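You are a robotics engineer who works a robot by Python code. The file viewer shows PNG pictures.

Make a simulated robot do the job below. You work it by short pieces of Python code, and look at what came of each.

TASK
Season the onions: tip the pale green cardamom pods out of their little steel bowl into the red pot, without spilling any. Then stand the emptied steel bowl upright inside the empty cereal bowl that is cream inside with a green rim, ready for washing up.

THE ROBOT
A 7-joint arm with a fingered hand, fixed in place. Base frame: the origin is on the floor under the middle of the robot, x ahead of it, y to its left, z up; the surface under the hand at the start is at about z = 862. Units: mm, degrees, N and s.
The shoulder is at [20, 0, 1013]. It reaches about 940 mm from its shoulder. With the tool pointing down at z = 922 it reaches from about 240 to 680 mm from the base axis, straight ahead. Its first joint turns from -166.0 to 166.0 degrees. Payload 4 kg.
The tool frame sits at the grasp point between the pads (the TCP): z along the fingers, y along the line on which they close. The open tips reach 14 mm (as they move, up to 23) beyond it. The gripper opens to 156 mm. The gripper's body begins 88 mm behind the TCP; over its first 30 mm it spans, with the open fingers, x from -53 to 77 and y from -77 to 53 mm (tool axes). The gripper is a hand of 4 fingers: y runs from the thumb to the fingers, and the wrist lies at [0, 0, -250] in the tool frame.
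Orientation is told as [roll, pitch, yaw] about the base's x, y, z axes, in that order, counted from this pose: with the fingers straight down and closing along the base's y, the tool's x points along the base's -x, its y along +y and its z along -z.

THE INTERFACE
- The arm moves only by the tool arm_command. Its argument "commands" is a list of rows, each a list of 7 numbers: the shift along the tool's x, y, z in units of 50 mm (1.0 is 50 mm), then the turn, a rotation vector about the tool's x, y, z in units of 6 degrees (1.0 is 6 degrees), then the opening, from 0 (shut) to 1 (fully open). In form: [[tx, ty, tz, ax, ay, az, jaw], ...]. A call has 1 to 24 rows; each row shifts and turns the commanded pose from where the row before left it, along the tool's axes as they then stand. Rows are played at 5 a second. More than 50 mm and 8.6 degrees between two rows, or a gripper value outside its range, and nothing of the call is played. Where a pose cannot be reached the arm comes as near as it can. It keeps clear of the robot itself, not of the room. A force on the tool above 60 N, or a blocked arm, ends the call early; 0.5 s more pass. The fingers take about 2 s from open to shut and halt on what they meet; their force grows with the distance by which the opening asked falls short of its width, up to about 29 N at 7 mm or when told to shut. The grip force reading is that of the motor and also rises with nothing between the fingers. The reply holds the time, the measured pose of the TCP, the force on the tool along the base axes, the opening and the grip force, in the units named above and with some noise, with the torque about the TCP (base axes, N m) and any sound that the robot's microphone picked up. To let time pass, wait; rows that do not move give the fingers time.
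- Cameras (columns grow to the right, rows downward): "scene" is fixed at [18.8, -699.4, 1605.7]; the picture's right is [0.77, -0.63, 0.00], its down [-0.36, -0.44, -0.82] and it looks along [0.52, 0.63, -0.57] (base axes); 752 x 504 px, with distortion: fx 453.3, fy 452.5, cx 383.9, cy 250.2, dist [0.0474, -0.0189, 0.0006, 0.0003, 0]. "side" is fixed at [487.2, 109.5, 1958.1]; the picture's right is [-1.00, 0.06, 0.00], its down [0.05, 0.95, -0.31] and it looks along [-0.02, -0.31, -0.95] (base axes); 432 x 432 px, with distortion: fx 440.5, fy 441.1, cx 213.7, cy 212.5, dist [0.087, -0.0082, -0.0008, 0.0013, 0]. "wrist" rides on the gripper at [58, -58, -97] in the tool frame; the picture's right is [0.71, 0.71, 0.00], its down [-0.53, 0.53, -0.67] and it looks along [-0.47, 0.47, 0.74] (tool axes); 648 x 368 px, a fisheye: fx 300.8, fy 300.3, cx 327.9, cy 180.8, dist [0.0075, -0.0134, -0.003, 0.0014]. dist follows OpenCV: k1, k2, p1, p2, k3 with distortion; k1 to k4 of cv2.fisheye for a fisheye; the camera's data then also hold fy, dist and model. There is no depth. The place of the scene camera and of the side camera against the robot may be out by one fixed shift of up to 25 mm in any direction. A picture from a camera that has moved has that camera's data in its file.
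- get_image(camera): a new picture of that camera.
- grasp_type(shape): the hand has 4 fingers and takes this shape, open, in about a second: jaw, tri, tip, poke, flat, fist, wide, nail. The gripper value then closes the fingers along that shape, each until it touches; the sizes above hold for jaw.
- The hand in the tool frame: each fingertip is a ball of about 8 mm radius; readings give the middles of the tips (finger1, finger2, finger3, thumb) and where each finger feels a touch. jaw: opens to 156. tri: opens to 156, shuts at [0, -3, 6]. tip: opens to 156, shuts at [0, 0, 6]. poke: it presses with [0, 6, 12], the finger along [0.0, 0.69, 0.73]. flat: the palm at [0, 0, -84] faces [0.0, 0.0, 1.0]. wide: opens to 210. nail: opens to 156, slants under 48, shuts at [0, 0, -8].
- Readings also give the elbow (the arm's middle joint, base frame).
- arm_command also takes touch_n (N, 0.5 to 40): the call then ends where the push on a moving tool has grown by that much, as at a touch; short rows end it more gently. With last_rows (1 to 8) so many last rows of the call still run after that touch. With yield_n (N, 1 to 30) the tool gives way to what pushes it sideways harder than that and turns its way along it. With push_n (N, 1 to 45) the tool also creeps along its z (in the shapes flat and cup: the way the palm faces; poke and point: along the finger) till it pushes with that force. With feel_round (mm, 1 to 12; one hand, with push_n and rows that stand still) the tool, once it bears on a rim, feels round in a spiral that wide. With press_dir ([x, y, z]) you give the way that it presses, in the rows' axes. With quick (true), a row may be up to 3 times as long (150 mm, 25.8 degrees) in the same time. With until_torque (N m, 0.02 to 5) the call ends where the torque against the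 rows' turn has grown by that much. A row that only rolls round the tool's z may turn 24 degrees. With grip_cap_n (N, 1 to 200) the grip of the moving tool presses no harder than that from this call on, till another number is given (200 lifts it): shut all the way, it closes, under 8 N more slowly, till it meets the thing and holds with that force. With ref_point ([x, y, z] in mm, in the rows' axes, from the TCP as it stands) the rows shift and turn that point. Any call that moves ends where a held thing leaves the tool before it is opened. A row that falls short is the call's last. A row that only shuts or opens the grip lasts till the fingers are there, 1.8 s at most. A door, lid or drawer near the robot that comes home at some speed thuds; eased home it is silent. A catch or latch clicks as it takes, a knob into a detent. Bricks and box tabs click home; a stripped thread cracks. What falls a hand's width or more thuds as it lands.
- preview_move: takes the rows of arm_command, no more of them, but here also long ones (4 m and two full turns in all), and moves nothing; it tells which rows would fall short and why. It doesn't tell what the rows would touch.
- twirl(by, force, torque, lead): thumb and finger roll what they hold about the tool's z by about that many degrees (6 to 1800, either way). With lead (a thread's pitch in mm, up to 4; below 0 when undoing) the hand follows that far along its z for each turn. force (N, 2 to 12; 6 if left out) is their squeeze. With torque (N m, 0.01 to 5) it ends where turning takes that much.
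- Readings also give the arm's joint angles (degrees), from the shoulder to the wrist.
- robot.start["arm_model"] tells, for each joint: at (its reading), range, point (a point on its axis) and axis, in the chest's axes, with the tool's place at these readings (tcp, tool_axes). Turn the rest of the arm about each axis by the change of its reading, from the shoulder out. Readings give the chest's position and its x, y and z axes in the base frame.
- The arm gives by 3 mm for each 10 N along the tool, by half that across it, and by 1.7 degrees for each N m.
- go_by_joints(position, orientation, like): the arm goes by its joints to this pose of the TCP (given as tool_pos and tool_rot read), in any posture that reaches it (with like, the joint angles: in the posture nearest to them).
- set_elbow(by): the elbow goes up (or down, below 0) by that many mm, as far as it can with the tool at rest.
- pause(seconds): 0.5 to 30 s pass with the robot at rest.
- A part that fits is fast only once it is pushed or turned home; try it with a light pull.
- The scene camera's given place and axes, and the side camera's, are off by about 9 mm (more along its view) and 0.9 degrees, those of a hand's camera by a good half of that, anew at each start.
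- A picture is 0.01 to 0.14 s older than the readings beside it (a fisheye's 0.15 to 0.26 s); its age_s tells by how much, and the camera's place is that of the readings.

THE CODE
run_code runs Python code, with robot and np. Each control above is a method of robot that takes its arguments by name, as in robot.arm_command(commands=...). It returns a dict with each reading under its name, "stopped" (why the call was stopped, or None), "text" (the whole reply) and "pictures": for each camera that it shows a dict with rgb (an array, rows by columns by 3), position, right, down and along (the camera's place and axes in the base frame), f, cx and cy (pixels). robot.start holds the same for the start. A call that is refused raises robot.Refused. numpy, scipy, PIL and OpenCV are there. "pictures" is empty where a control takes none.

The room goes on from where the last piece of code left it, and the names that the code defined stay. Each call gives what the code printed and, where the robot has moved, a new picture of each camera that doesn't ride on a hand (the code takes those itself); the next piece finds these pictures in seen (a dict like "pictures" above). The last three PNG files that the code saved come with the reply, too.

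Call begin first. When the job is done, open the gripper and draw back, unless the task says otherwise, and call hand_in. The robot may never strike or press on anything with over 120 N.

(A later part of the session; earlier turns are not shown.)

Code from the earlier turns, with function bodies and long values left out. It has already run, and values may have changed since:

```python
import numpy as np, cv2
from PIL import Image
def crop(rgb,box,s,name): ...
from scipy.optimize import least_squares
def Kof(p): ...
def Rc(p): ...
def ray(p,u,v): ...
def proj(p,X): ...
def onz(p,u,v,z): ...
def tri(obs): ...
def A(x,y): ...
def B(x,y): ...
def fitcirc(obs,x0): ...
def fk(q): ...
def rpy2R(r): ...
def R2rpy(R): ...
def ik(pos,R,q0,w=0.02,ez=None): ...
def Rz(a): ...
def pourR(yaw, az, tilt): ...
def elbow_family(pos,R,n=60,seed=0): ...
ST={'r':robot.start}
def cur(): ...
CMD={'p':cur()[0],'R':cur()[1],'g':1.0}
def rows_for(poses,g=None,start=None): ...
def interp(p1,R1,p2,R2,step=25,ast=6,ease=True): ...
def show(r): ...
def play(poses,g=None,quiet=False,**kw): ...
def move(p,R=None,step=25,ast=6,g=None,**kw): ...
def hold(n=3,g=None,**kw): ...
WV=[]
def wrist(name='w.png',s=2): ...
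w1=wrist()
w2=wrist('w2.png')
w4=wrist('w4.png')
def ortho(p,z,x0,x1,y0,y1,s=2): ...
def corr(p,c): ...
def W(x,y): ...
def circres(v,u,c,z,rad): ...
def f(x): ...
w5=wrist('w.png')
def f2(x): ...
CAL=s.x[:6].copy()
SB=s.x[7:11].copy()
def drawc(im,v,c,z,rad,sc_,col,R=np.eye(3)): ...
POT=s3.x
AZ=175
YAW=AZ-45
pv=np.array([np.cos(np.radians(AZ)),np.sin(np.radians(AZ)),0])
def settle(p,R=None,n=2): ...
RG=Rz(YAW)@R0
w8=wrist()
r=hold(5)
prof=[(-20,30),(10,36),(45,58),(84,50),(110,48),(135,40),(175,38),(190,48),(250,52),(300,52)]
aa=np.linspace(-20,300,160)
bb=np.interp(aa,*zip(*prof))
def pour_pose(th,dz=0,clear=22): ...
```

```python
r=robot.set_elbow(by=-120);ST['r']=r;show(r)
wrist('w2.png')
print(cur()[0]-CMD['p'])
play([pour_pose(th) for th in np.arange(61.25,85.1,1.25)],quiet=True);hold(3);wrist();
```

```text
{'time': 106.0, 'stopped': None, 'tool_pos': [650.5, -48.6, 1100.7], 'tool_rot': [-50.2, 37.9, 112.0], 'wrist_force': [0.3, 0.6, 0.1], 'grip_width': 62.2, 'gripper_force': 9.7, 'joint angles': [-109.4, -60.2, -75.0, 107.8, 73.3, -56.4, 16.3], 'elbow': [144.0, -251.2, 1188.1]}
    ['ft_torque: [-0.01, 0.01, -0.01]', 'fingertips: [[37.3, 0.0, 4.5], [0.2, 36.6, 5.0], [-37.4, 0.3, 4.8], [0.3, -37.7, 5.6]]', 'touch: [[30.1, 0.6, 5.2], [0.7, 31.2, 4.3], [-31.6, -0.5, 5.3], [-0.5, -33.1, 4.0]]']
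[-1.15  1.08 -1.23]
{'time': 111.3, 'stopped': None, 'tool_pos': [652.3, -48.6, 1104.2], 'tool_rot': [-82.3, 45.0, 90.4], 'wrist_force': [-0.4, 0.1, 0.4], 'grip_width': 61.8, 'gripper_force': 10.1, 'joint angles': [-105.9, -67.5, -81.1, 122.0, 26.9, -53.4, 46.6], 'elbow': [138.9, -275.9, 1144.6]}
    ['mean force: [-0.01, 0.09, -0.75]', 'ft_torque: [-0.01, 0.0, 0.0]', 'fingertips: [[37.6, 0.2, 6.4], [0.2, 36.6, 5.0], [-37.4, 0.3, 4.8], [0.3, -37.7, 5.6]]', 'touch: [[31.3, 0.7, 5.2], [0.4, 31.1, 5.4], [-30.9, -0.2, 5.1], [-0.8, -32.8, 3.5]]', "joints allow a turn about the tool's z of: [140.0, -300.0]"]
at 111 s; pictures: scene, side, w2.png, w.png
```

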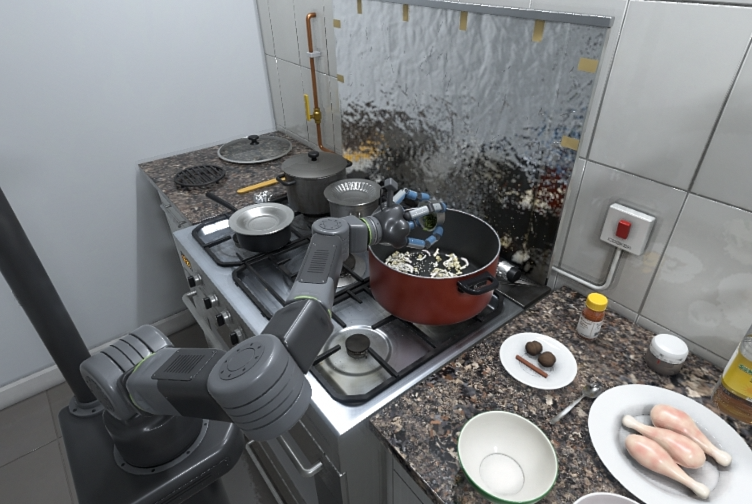

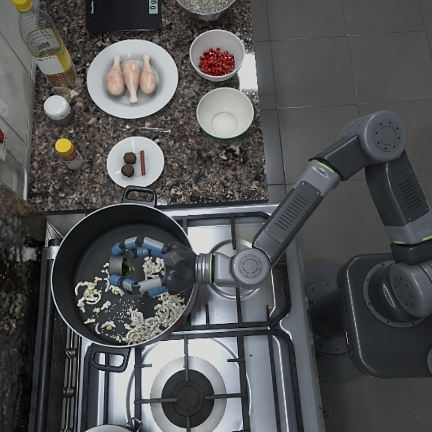

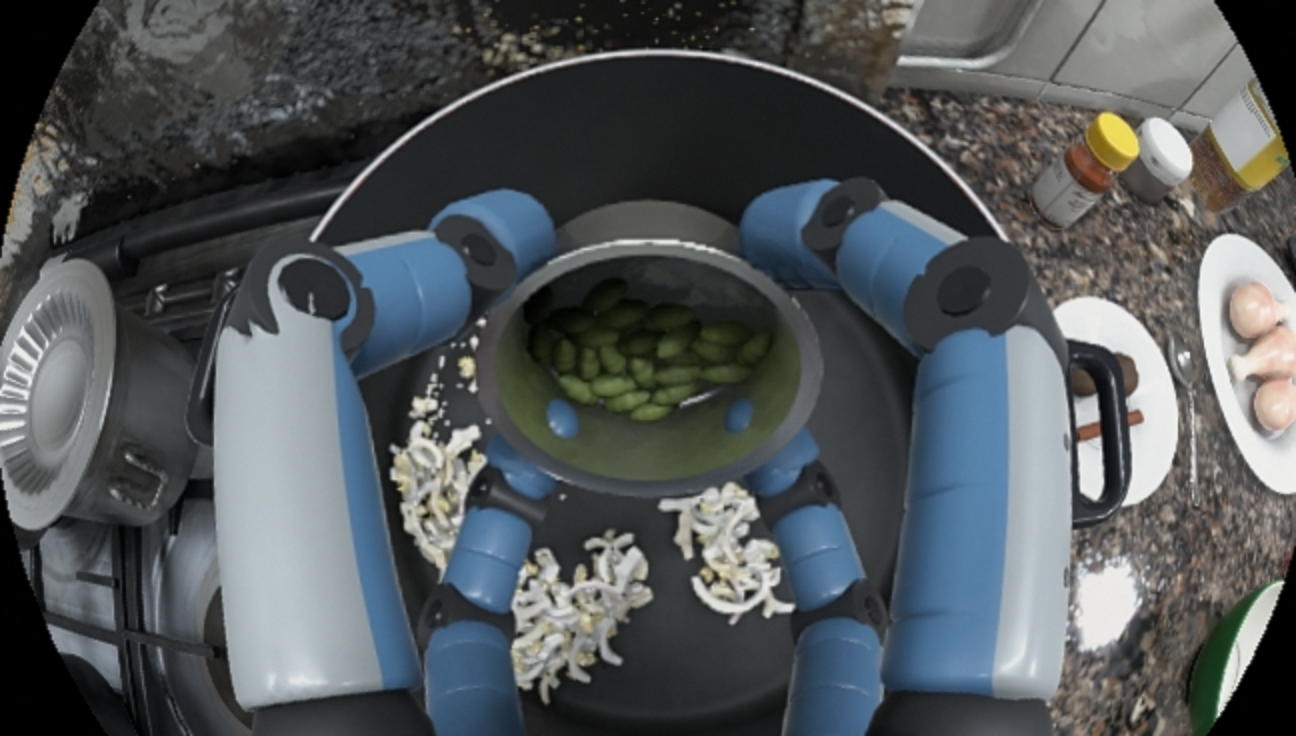

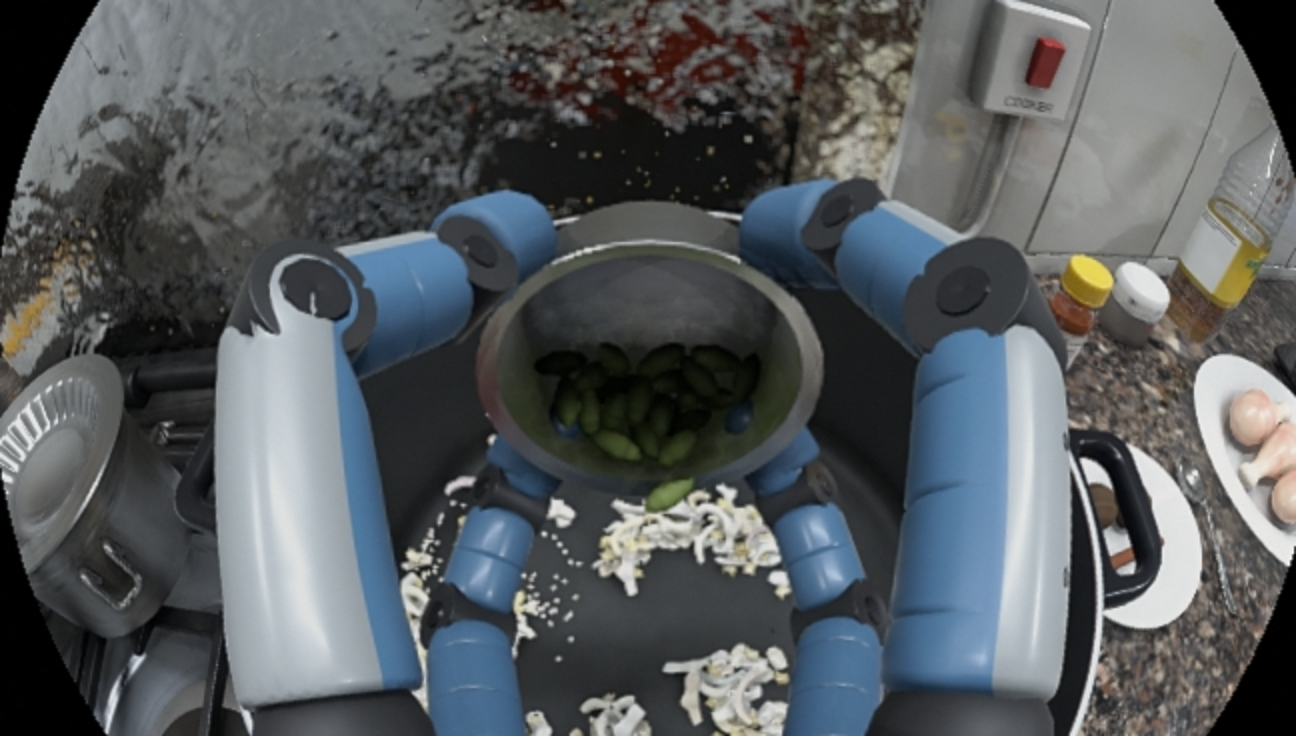

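```python
play([pour_pose(th) for th in np.arange(85.625,100.1,0.625)],quiet=True);hold(5);wrist('w2.png');
play([pour_pose(th) for th in np.arange(100.5,112.1,0.5)],quiet=True);hold(6);wrist('w.png');
p=robot.get_image(camera='side')['pictures']['side'];crop(p['rgb'],(30,170,290,390),4,'b.png')
```

```text
{'time': 117.7, 'stopped': None, 'tool_pos': [643.5, -47.9, 1125.5], 'tool_rot': [-103.2, 44.6, 75.7], 'wrist_force': [0.0, 0.1, -1.1], 'grip_width': 61.8, 'gripper_force': 10.7, 'joint angles': [-105.9, -68.5, -86.8, 125.3, 1.9, -58.0, 62.4], 'elbow': [136.0, -278.3, 1132.6]}
    ['mean force: [-0.15, 0.02, -0.51]', 'ft_torque: [-0.01, 0.01, 0.0]', 'fingertips: [[37.6, 0.2, 6.4], [0.2, 36.6, 5.0], [-37.4, 0.3, 4.8], [0.3, -37.7, 5.6]]', 'touch: [[32.6, 0.1, 4.4], [0.8, 31.8, 5.5], [-31.1, 0.0, 4.3], [-1.4, -32.8, 4.0]]', "joints allow a turn about the tool's z of: [120.0, -290.0]"]
{'time': 124.4, 'stopped': None, 'tool_pos': [635.9, -47.5, 1156.2], 'tool_rot': [-119.1, 41.4, 64.9], 'wrist_force': [0.5, -0.3, -0.1], 'grip_width': 61.8, 'gripper_force': 10.1, 'joint angles': [-107.4, -65.7, -91.9, 124.6, -13.9, -64.2, 74.8], 'elbow': [142.7, -269.8, 1145.4]}
    ['mean force: [0.1, 0.06, -0.26]', 'ft_torque: [0.0, -0.02, 0.01]', 'fingertips: [[37.7, -1.1, 5.6], [0.2, 36.6, 5.0], [-37.4, 0.3, 4.8], [0.3, -37.7, 5.6]]', 'touch: [[32.0, 0.0, 4.7], [0.9, 31.0, 5.5], [-31.6, -0.1, 4.9], [-0.8, -32.9, 4.1]]', "joints allow a turn about the tool's z of: [110.0, -290.0]"]
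at 124 s; pictures: scene, side, w2.png, w.png, b.png
```

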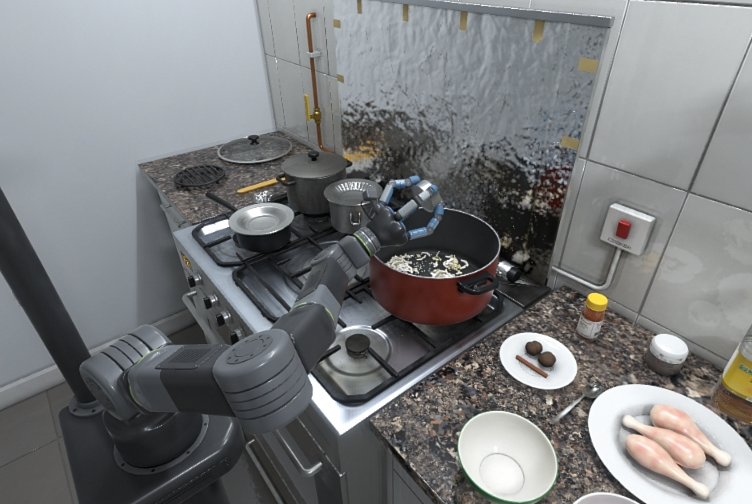

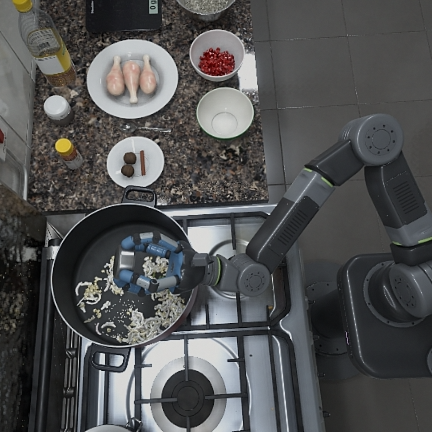

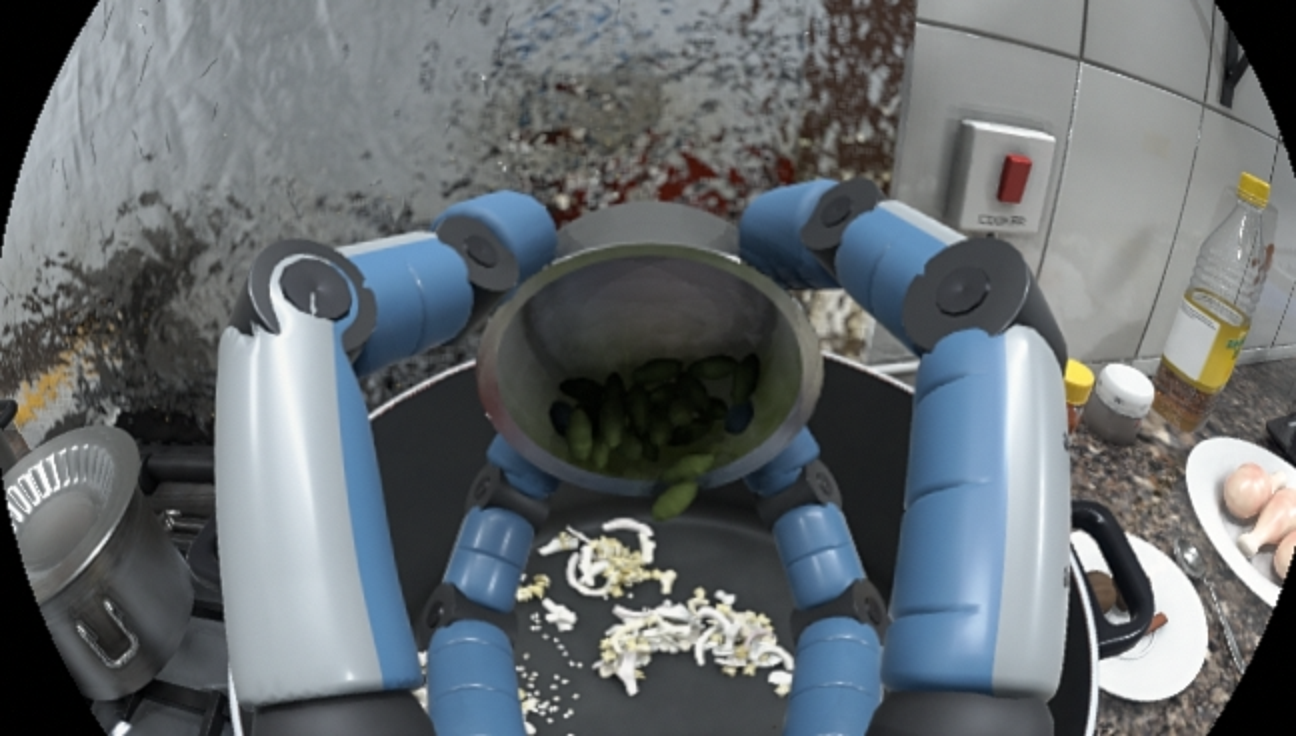

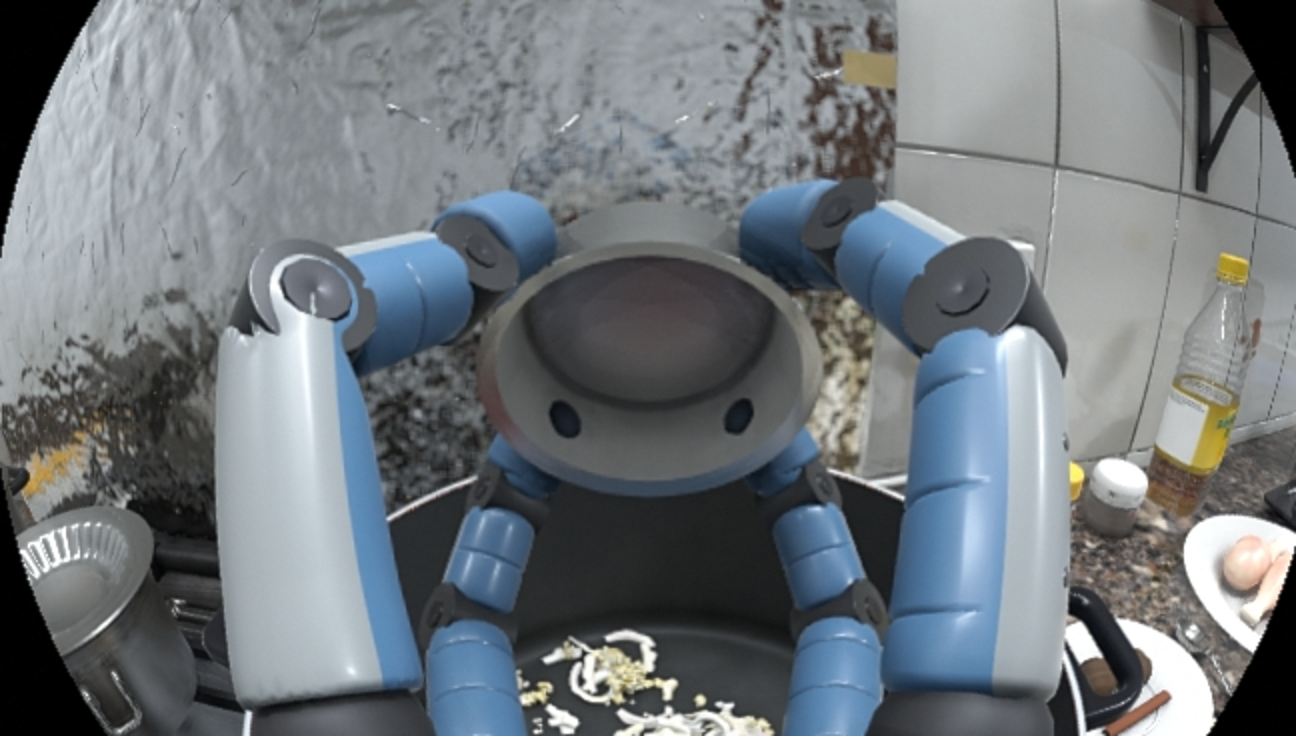

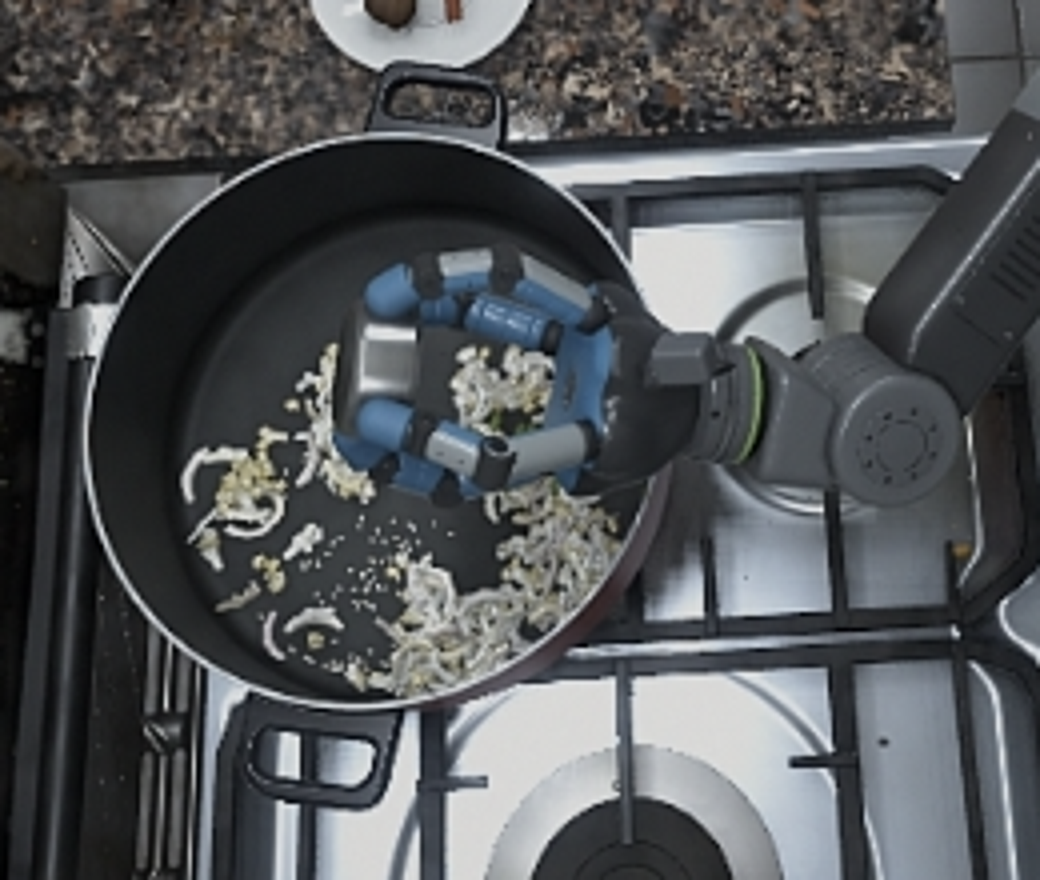

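```python
play([pour_pose(th,8) for th in np.arange(110,59,-2.5)],quiet=True);hold(3,quiet=True);wrist('w2.png')
play([pour_pose(th,8) for th in np.arange(57.5,-1,-2.5)],quiet=True)
move([430,-230,1110],RG,step=20,quiet=True);hold(3)
wrist('w.png')
p=robot.get_image(camera='side')['pictures']['side'];crop(p['rgb'],(30,170,290,390),5,'b.png')
```

```text
{'time': 138.9, 'stopped': None, 'tool_pos': [430.8, -229.1, 1112.3], 'tool_rot': [0.5, -0.6, 130.3], 'wrist_force': [-0.3, 0.5, 0.1], 'grip_width': 59.7, 'gripper_force': 10.1, 'joint angles': [-97.5, -44.8, -83.1, 76.7, 133.8, -105.0, -37.5], 'elbow': [85.4, -219.1, 1247.4]}
    ['mean force: [0.1, 0.21, -0.39]', 'ft_torque: [0.02, -0.01, 0.01]', 'fingertips: [[36.8, 0.2, 5.6], [1.0, 35.9, 5.2], [-37.0, -0.1, 5.8], [0.0, -37.6, 6.5]]', 'touch: [[30.7, 0.3, 4.7], [0.2, 30.6, 4.8], [-31.1, 0.2, 4.7], [-1.6, -33.5, 3.4]]', "joints allow a turn about the tool's z of: [230.0, -140.0]"]
at 139 s; pictures: scene, side, w2.png, w.png, b.png
```

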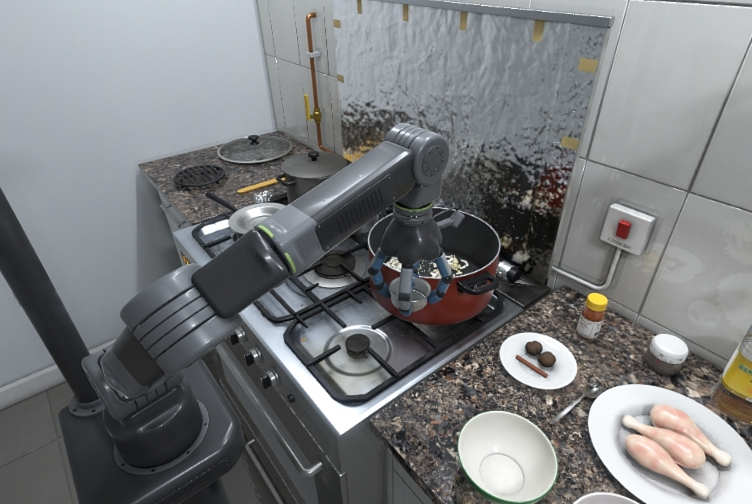

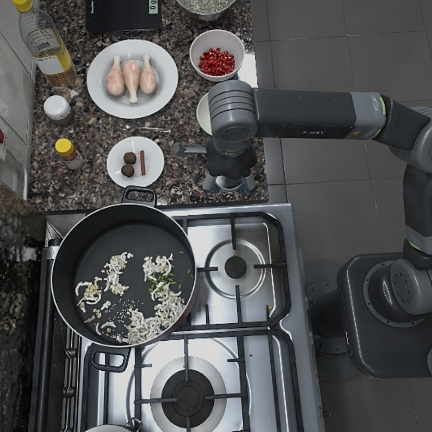

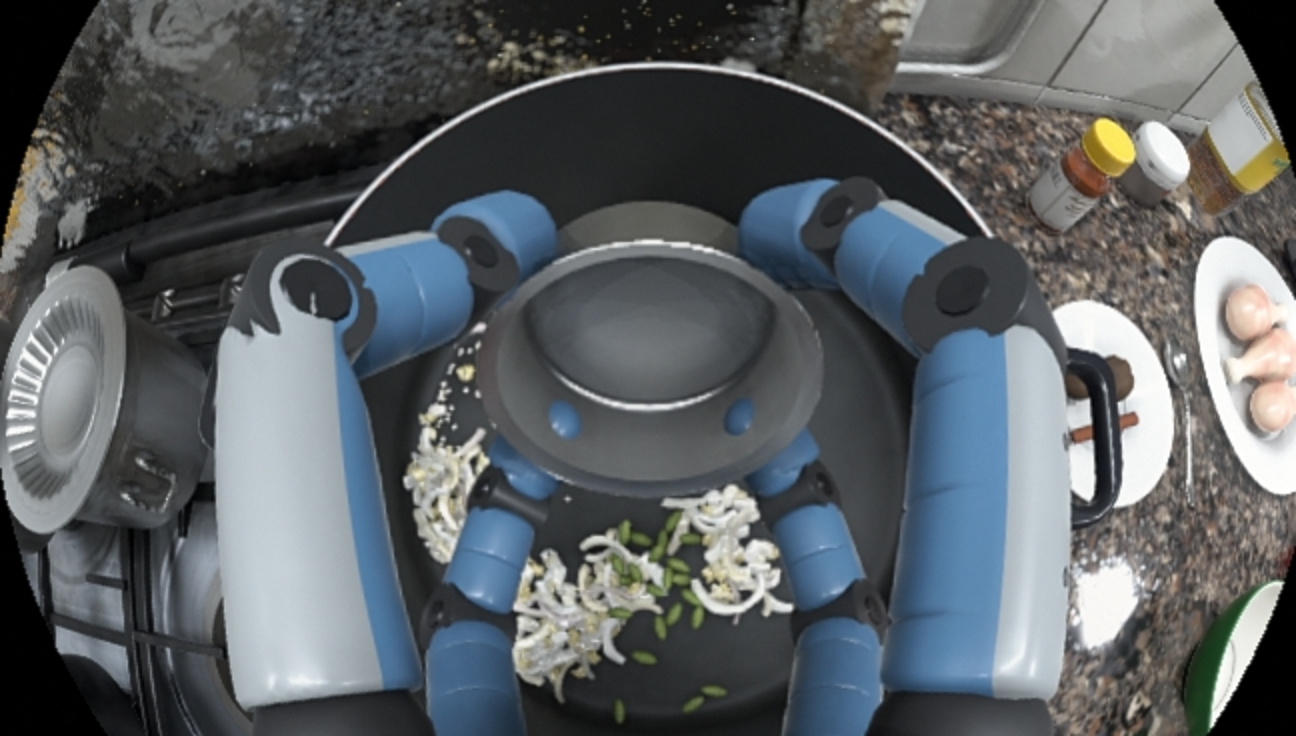

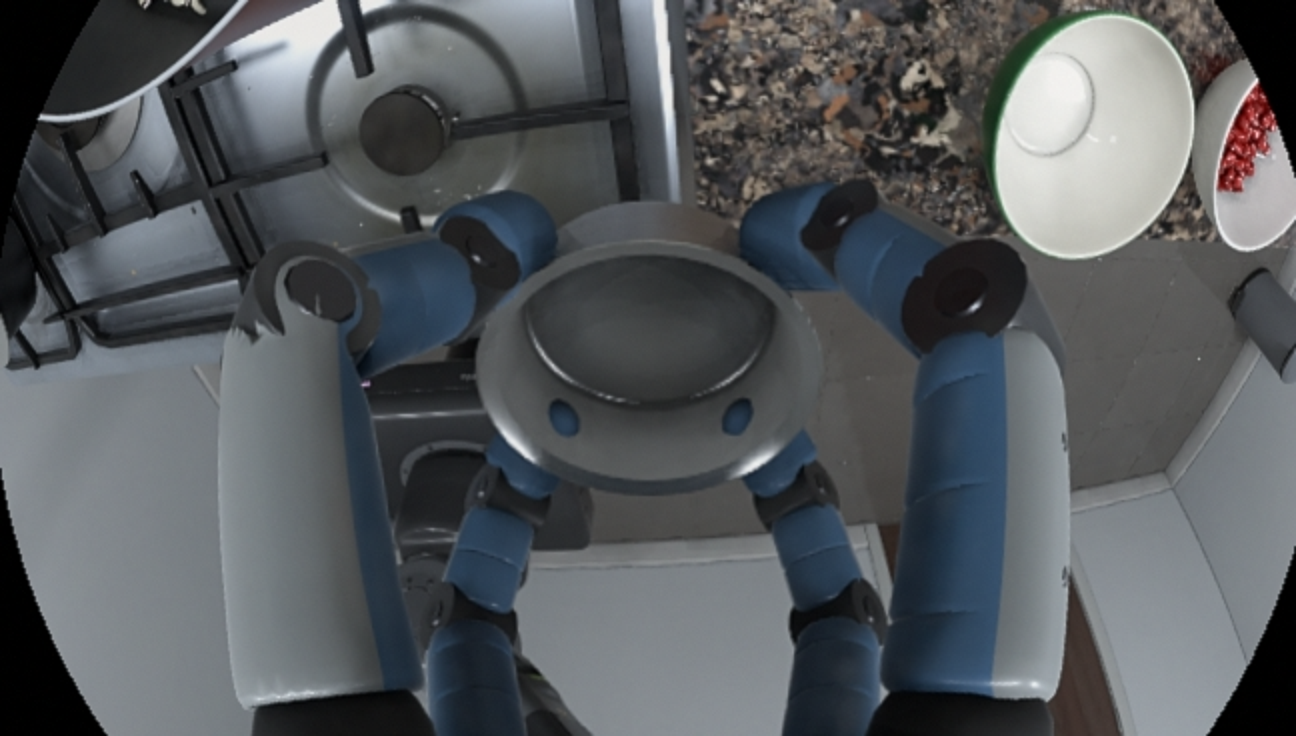

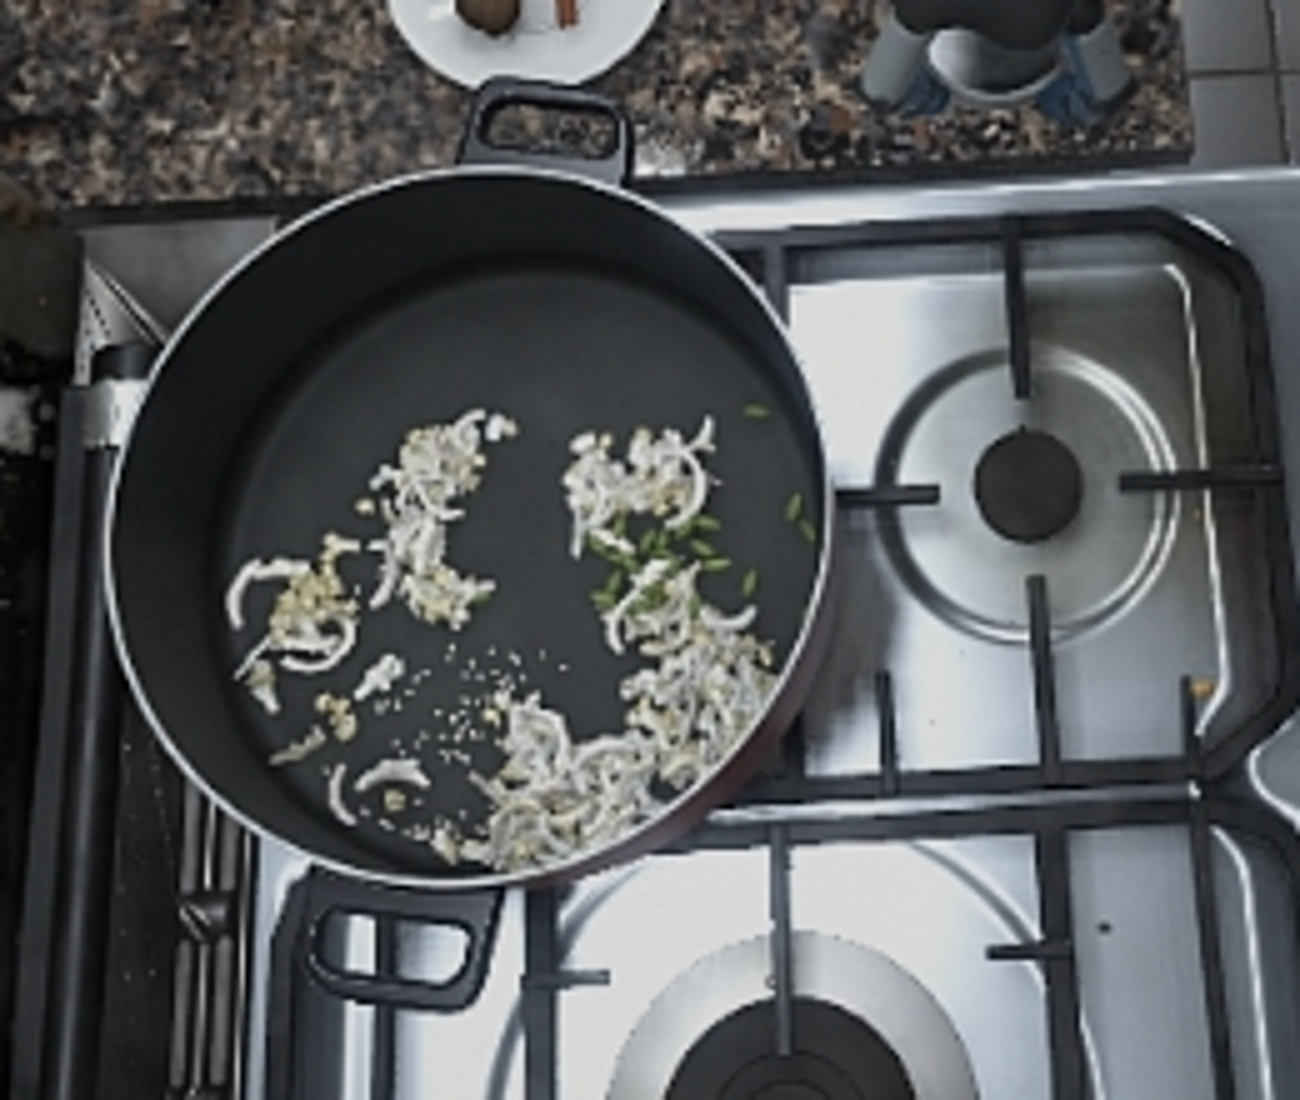

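```python
w9=WV[-1]
move([490,-440,1080],RG,step=20,quiet=True);hold(3)
w10=wrist('w.png')
move([470,-465,1030],RG,step=20,quiet=True);hold(3,quiet=True)
w11=wrist('w2.png')
# finger joints in the tool frame from the wrist picture
v=corr(w9,CAL);v=corr(w11,CAL);p,R=cur()
o=R.T@(v['position']-p)
for name,(x,y),ax,off in (('thumb/f1 L dist',(478,257),0,9),('L pip',(322,292),0,11),('R dist',(843,207),1,-9),('R pip',(965,292),1,-11)):
    d=R.T@ray(v,*W(x,y));t=(off-o[ax])/d[ax];print(name,o+t*d)
```

```text
{'time': 142.5, 'stopped': None, 'tool_pos': [481.6, -404.7, 1086.7], 'tool_rot': [0.8, -0.2, 129.9], 'wrist_force': [0.2, 0.2, 0.4], 'grip_width': 59.9, 'gripper_force': 9.9, 'joint angles': [-131.6, -60.1, -106.2, 12.9, 111.8, -116.0, -74.8], 'elbow': [238.2, -190.4, 1164.2]}
    ['mean force: [0.25, 0.05, -0.39]', 'ft_torque: [0.0, -0.03, -0.01]', 'fingertips: [[37.4, 0.0, 5.3], [1.0, 35.9, 5.2], [-37.0, -0.1, 5.8], [0.0, -37.6, 6.5]]', 'touch: [[32.2, 0.1, 5.2], [0.6, 31.2, 5.0], [-30.6, 0.1, 5.1], [-0.8, -31.8, 5.4]]', "joints allow a turn about the tool's z of: [250.0, -100.0]"]
thumb/f1 L dist [  9.   -46.56 -21.1 ]
L pip [ 11.   -62.9  -48.61]
R dist [ 53.6   -9.   -12.93]
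R pip [ 61.98 -11.   -47.54]
at 145 s; pictures: scene, side, w.png, w2.png
```

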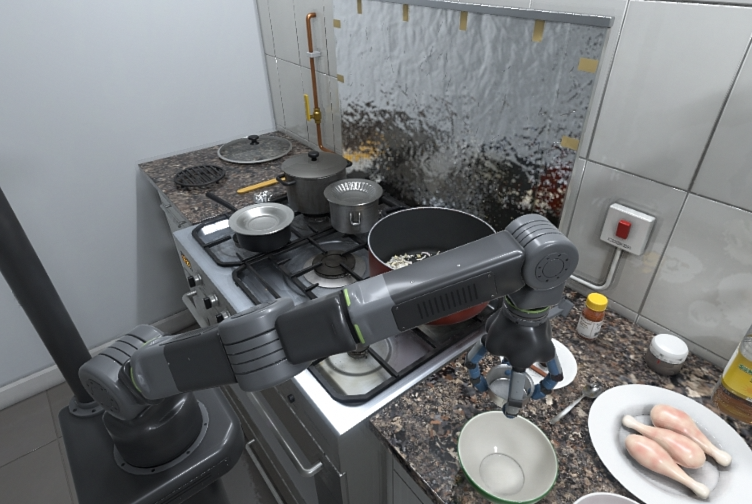

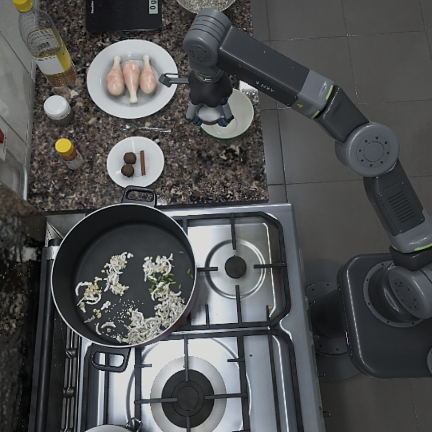

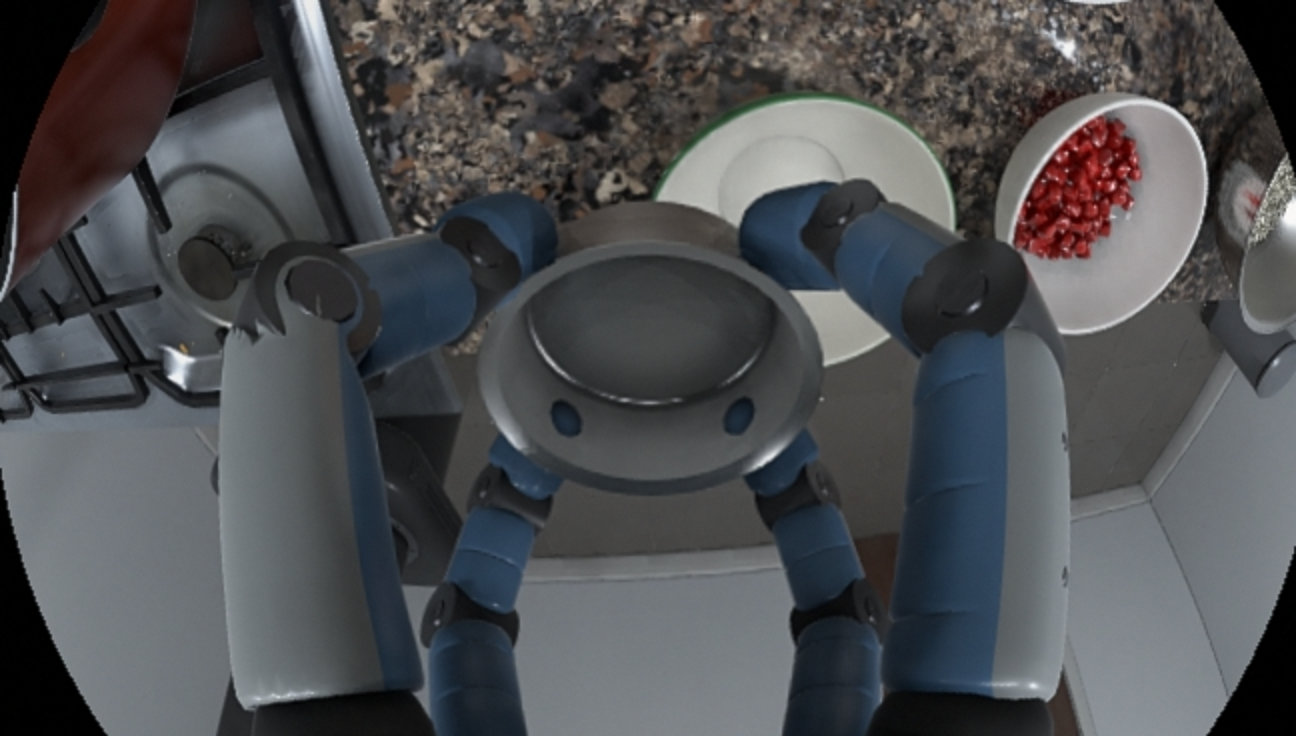

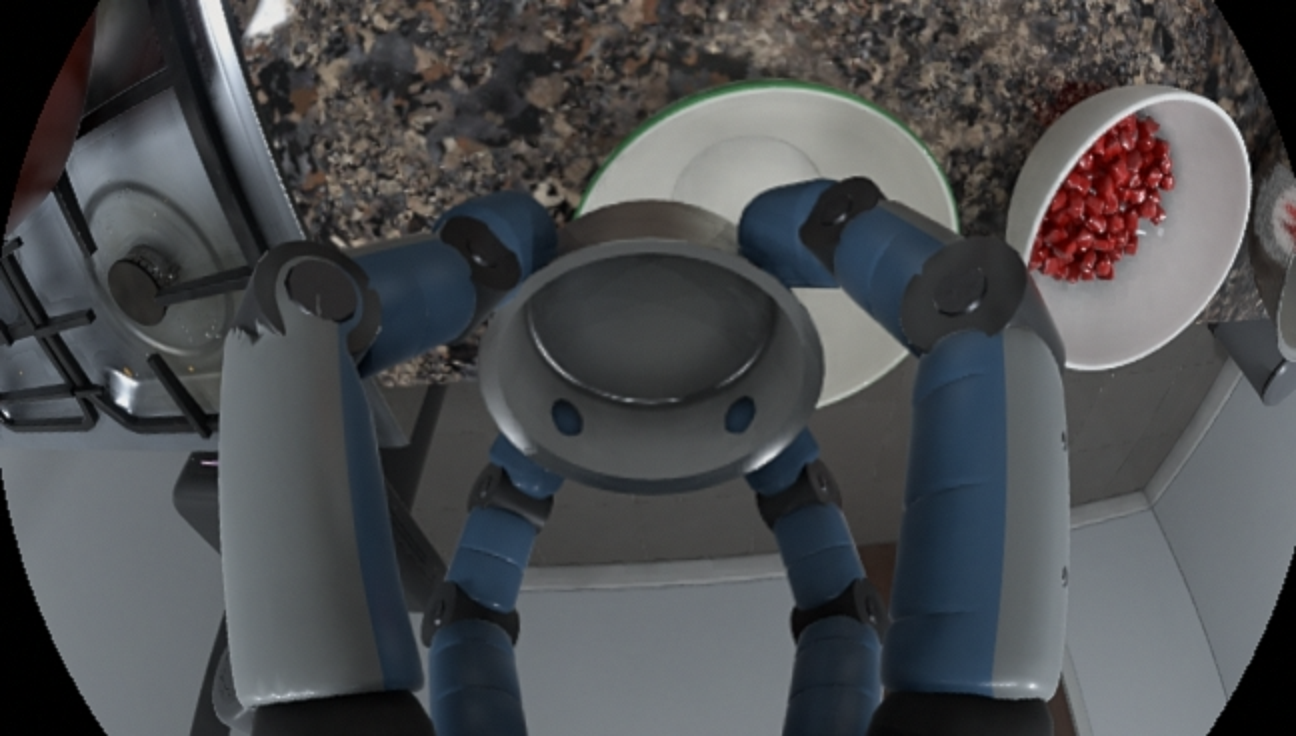

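```python
show(ST['r']);CMD['p'],CMD['R']=cur()
v9,v10,v11,v5,v8,v2,v1=[corr(w,CAL) for w in (w9,w10,w11,w5,w8,w2,w1)]
cr=[(v1,[W(877,150),W(1169,120),W(1130,225),W(1150,30)]),(corr(w4,CAL),[W(101,280),W(417,400),W(130,370)]),(v2,[W(1160,404),W(1250,370)]),(v9,[W(1195,125),W(1110,12),W(1075,258),W(994,160)]),(v10,[W(810,96),W(956,220),W(850,358),W(690,152)]),(v11,[W(765,84),W(959,225),W(850,397),W(620,155)])]
s2=least_squares(lambda x:[circres(v,u,x[:2],x[2],x[3]) for v,ps in cr for u in ps],[420,-470,950,75],loss='soft_l1');print('cereal',s2.x,s2.fun);CB=s2.x
fl=[(v9,[W(1094,100),W(1057,54),W(1040,155)]),(v10,[W(785,136),W(719,195),W(840,170)]),(v11,[W(750,137),W(672,195),W(818,175)]),(v2,[W(1203,120),W(1120,219),W(1170,52)]),(v1,[W(918,95),W(980,35)])]
s4=least_squares(lambda x:[circres(v,u,x[:2],x[2],x[3]) for v,ps in fl for u in ps],[420,-470,895,35],loss='soft_l1');print('floor',s4.x,s4.fun);FL=s4.x
# outer wall: radius at each height from silhouette rays
sil=[(v5,W(x,y)) for x,y in ((1090,348),(1120,343),(1160,343),(1200,350),(1240,368),(1270,390))]+[(v8,W(x,y)) for x,y in ((1135,30),(1122,80),(1119,130),(1127,190),(1145,255),(1165,310))]+[(v2,W(x,y)) for x,y in ((1063,100),(1080,55),(1110,25))]
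for z in (890,895,900,905,910,920,930,940,950):
    print(z,np.round(min(np.hypot(*(onz(v,*u,z)[:2]-CB[:2])) for v,u in sil),1))
ims=[]
for v in (v5,v8):
    im=cv2.resize(v['rgb'],None,fx=4,fy=4,interpolation=cv2.INTER_CUBIC)
    drawc(im,v,CB,CB[2],CB[3],4,(255,0,0));drawc(im,v,FL,FL[2],FL[3],4,(0,255,255));drawc(im,v,CB,907,52,4,(255,255,0))
    ims.append(im[550:1350,2000:] if v is v5 else im[0:800,2000:])
Image.fromarray(np.hstack(ims)).save('o.png')
```

```text
{'time': 145.0, 'stopped': None, 'tool_pos': [459.8, -430.0, 1037.4], 'tool_rot': [0.8, -0.2, 130.0], 'wrist_force': [-1.1, -0.1, -0.3], 'grip_width': 59.3, 'gripper_force': 9.8, 'joint angles': [-113.6, -58.3, -105.6, 40.2, 121.4, -105.2, -66.6], 'elbow': [168.2, -243.5, 1175.6]}
    ['mean force: [0.26, -0.12, -0.53]', 'ft_torque: [0.02, -0.01, 0.02]', 'fingertips: [[36.6, -0.4, 5.7], [1.0, 35.9, 5.2], [-35.6, 0.7, 6.7], [0.0, -37.6, 6.5]]', 'touch: [[31.8, 0.4, 5.7], [0.9, 30.7, 4.8], [-31.4, 0.3, 5.2], [-0.8, -33.8, 3.6]]', "joints allow a turn about the tool's z of: [240.0, -100.0]"]
cereal [ 420.98 -471.08  954.66   74.19] [ 0.96 -0.27 -1.91  2.53 -0.94  5.25 -1.1  -0.3   3.1   0.49  2.05 -1.79 -0.26 -0.24 -0.14  0.05 -1.37 -0.32  0.86  1.63 -2.62]
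floor [ 422.02 -469.98  896.81   34.08] [ 0.64  0.48 -0.84 -0.68  0.28 -0.29 -1.27 -0.37  0.66 -0.57  0.17  0.69  0.39  0.07]
890 35.4
895 40.0
900 44.6
905 49.2
910 53.8
920 61.5
930 66.4
940 71.0
950 73.6
at 145 s; pictures: o.png
```

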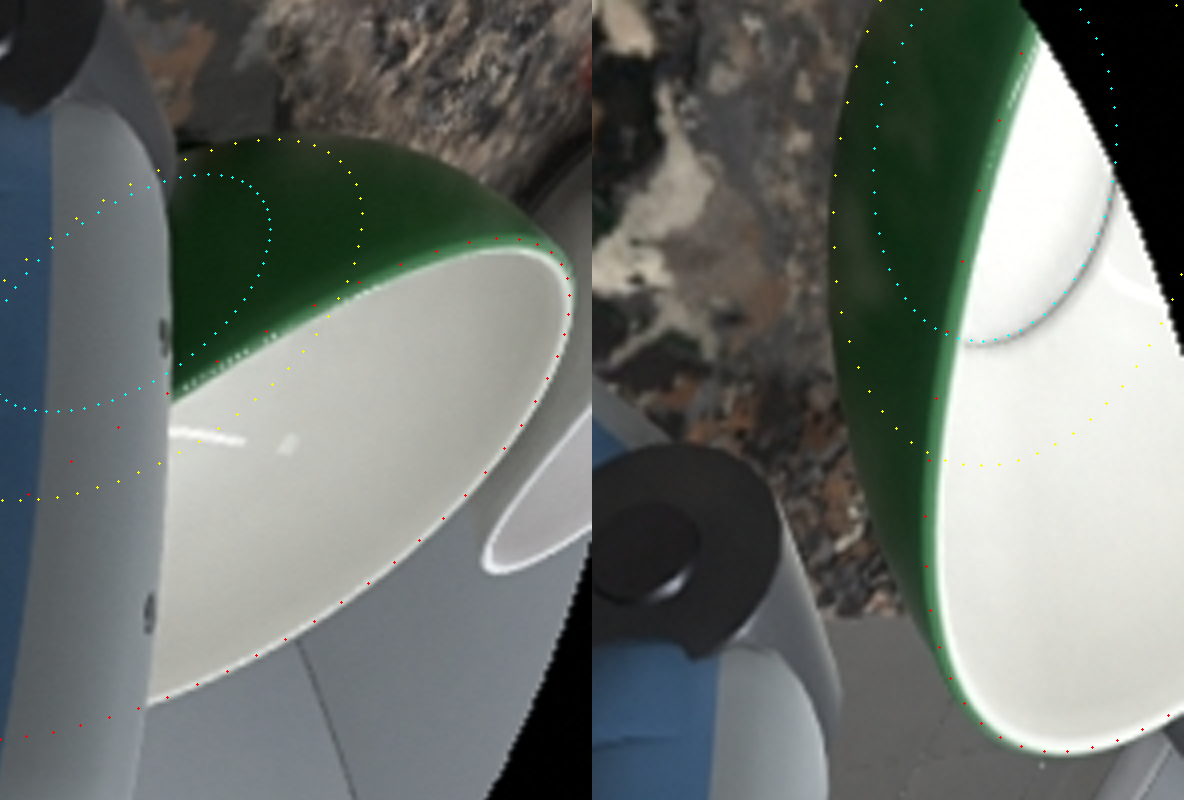

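```python
C=np.array([421.6,-470.2])
move([*C,1000],RG,step=12,quiet=True);settle([*C,1000],RG,n=1)
r=move([*C,945],RG,step=5,touch_n=2,quiet=True)
settle([*C,945],RG,n=1)
w12=wrist()
v=corr(w12,CAL);im=cv2.resize(w12['rgb'],None,fx=2,fy=2,interpolation=cv2.INTER_CUBIC)
drawc(im,v,CB,CB[2],CB[3],2,(255,0,0));drawc(im,v,FL,FL[2],FL[3],2,(0,255,255));Image.fromarray(im).save('w.png')
p=robot.get_image(camera='scene')['pictures']['scene'];crop(p['rgb'],(430,360,600,504),6,'a.png')
```

```text
{'time': 148.7, 'stopped': None, 'tool_pos': [423.2, -470.3, 999.5], 'tool_rot': [0.3, -0.4, 130.0], 'wrist_force': [0.0, 0.8, -0.9], 'grip_width': 59.4, 'gripper_force': 9.9, 'joint angles': [-105.4, -59.8, -106.5, 46.5, 122.6, -100.1, -69.8], 'elbow': [130.4, -265.3, 1168.0]}
    ['mean force: [-0.14, 0.11, -0.31]', 'ft_torque: [0.04, -0.02, 0.02]', 'fingertips: [[36.9, 0.2, 6.0], [1.0, 35.9, 5.2], [-35.4, -0.4, 5.6], [0.0, -37.6, 6.5]]', 'touch: [[31.6, -0.5, 6.2], [1.0, 30.4, 5.2], [-31.2, 0.0, 5.9], [-1.3, -32.4, 4.5]]', "joints allow a turn about the tool's z of: [250.0, -100.0]"]
{'time': 153.5, 'stopped': None, 'tool_pos': [421.4, -469.5, 944.2], 'tool_rot': [-0.2, 0.1, 130.2], 'wrist_force': [-0.6, 0.1, -0.1], 'grip_width': 60.2, 'gripper_force': 10.3, 'joint angles': [-100.8, -61.6, -107.3, 56.4, 123.0, -92.5, -66.6], 'elbow': [110.4, -279.4, 1160.2]}
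    ['mean force: [-0.06, 0.12, -0.29]', 'ft_torque: [0.03, -0.05, -0.01]', 'fingertips: [[37.2, -0.3, 6.6], [1.9, 35.8, 5.4], [-36.5, 1.4, 6.8], [0.1, -37.2, 5.8]]', 'touch: [[32.4, -0.7, 4.7], [1.3, 31.1, 4.7], [-30.7, 0.4, 5.0], [-1.1, -31.9, 4.6]]', "joints allow a turn about the tool's z of: [250.0, -110.0]"]
at 154 s; pictures: scene, side, w.png, a.png
```

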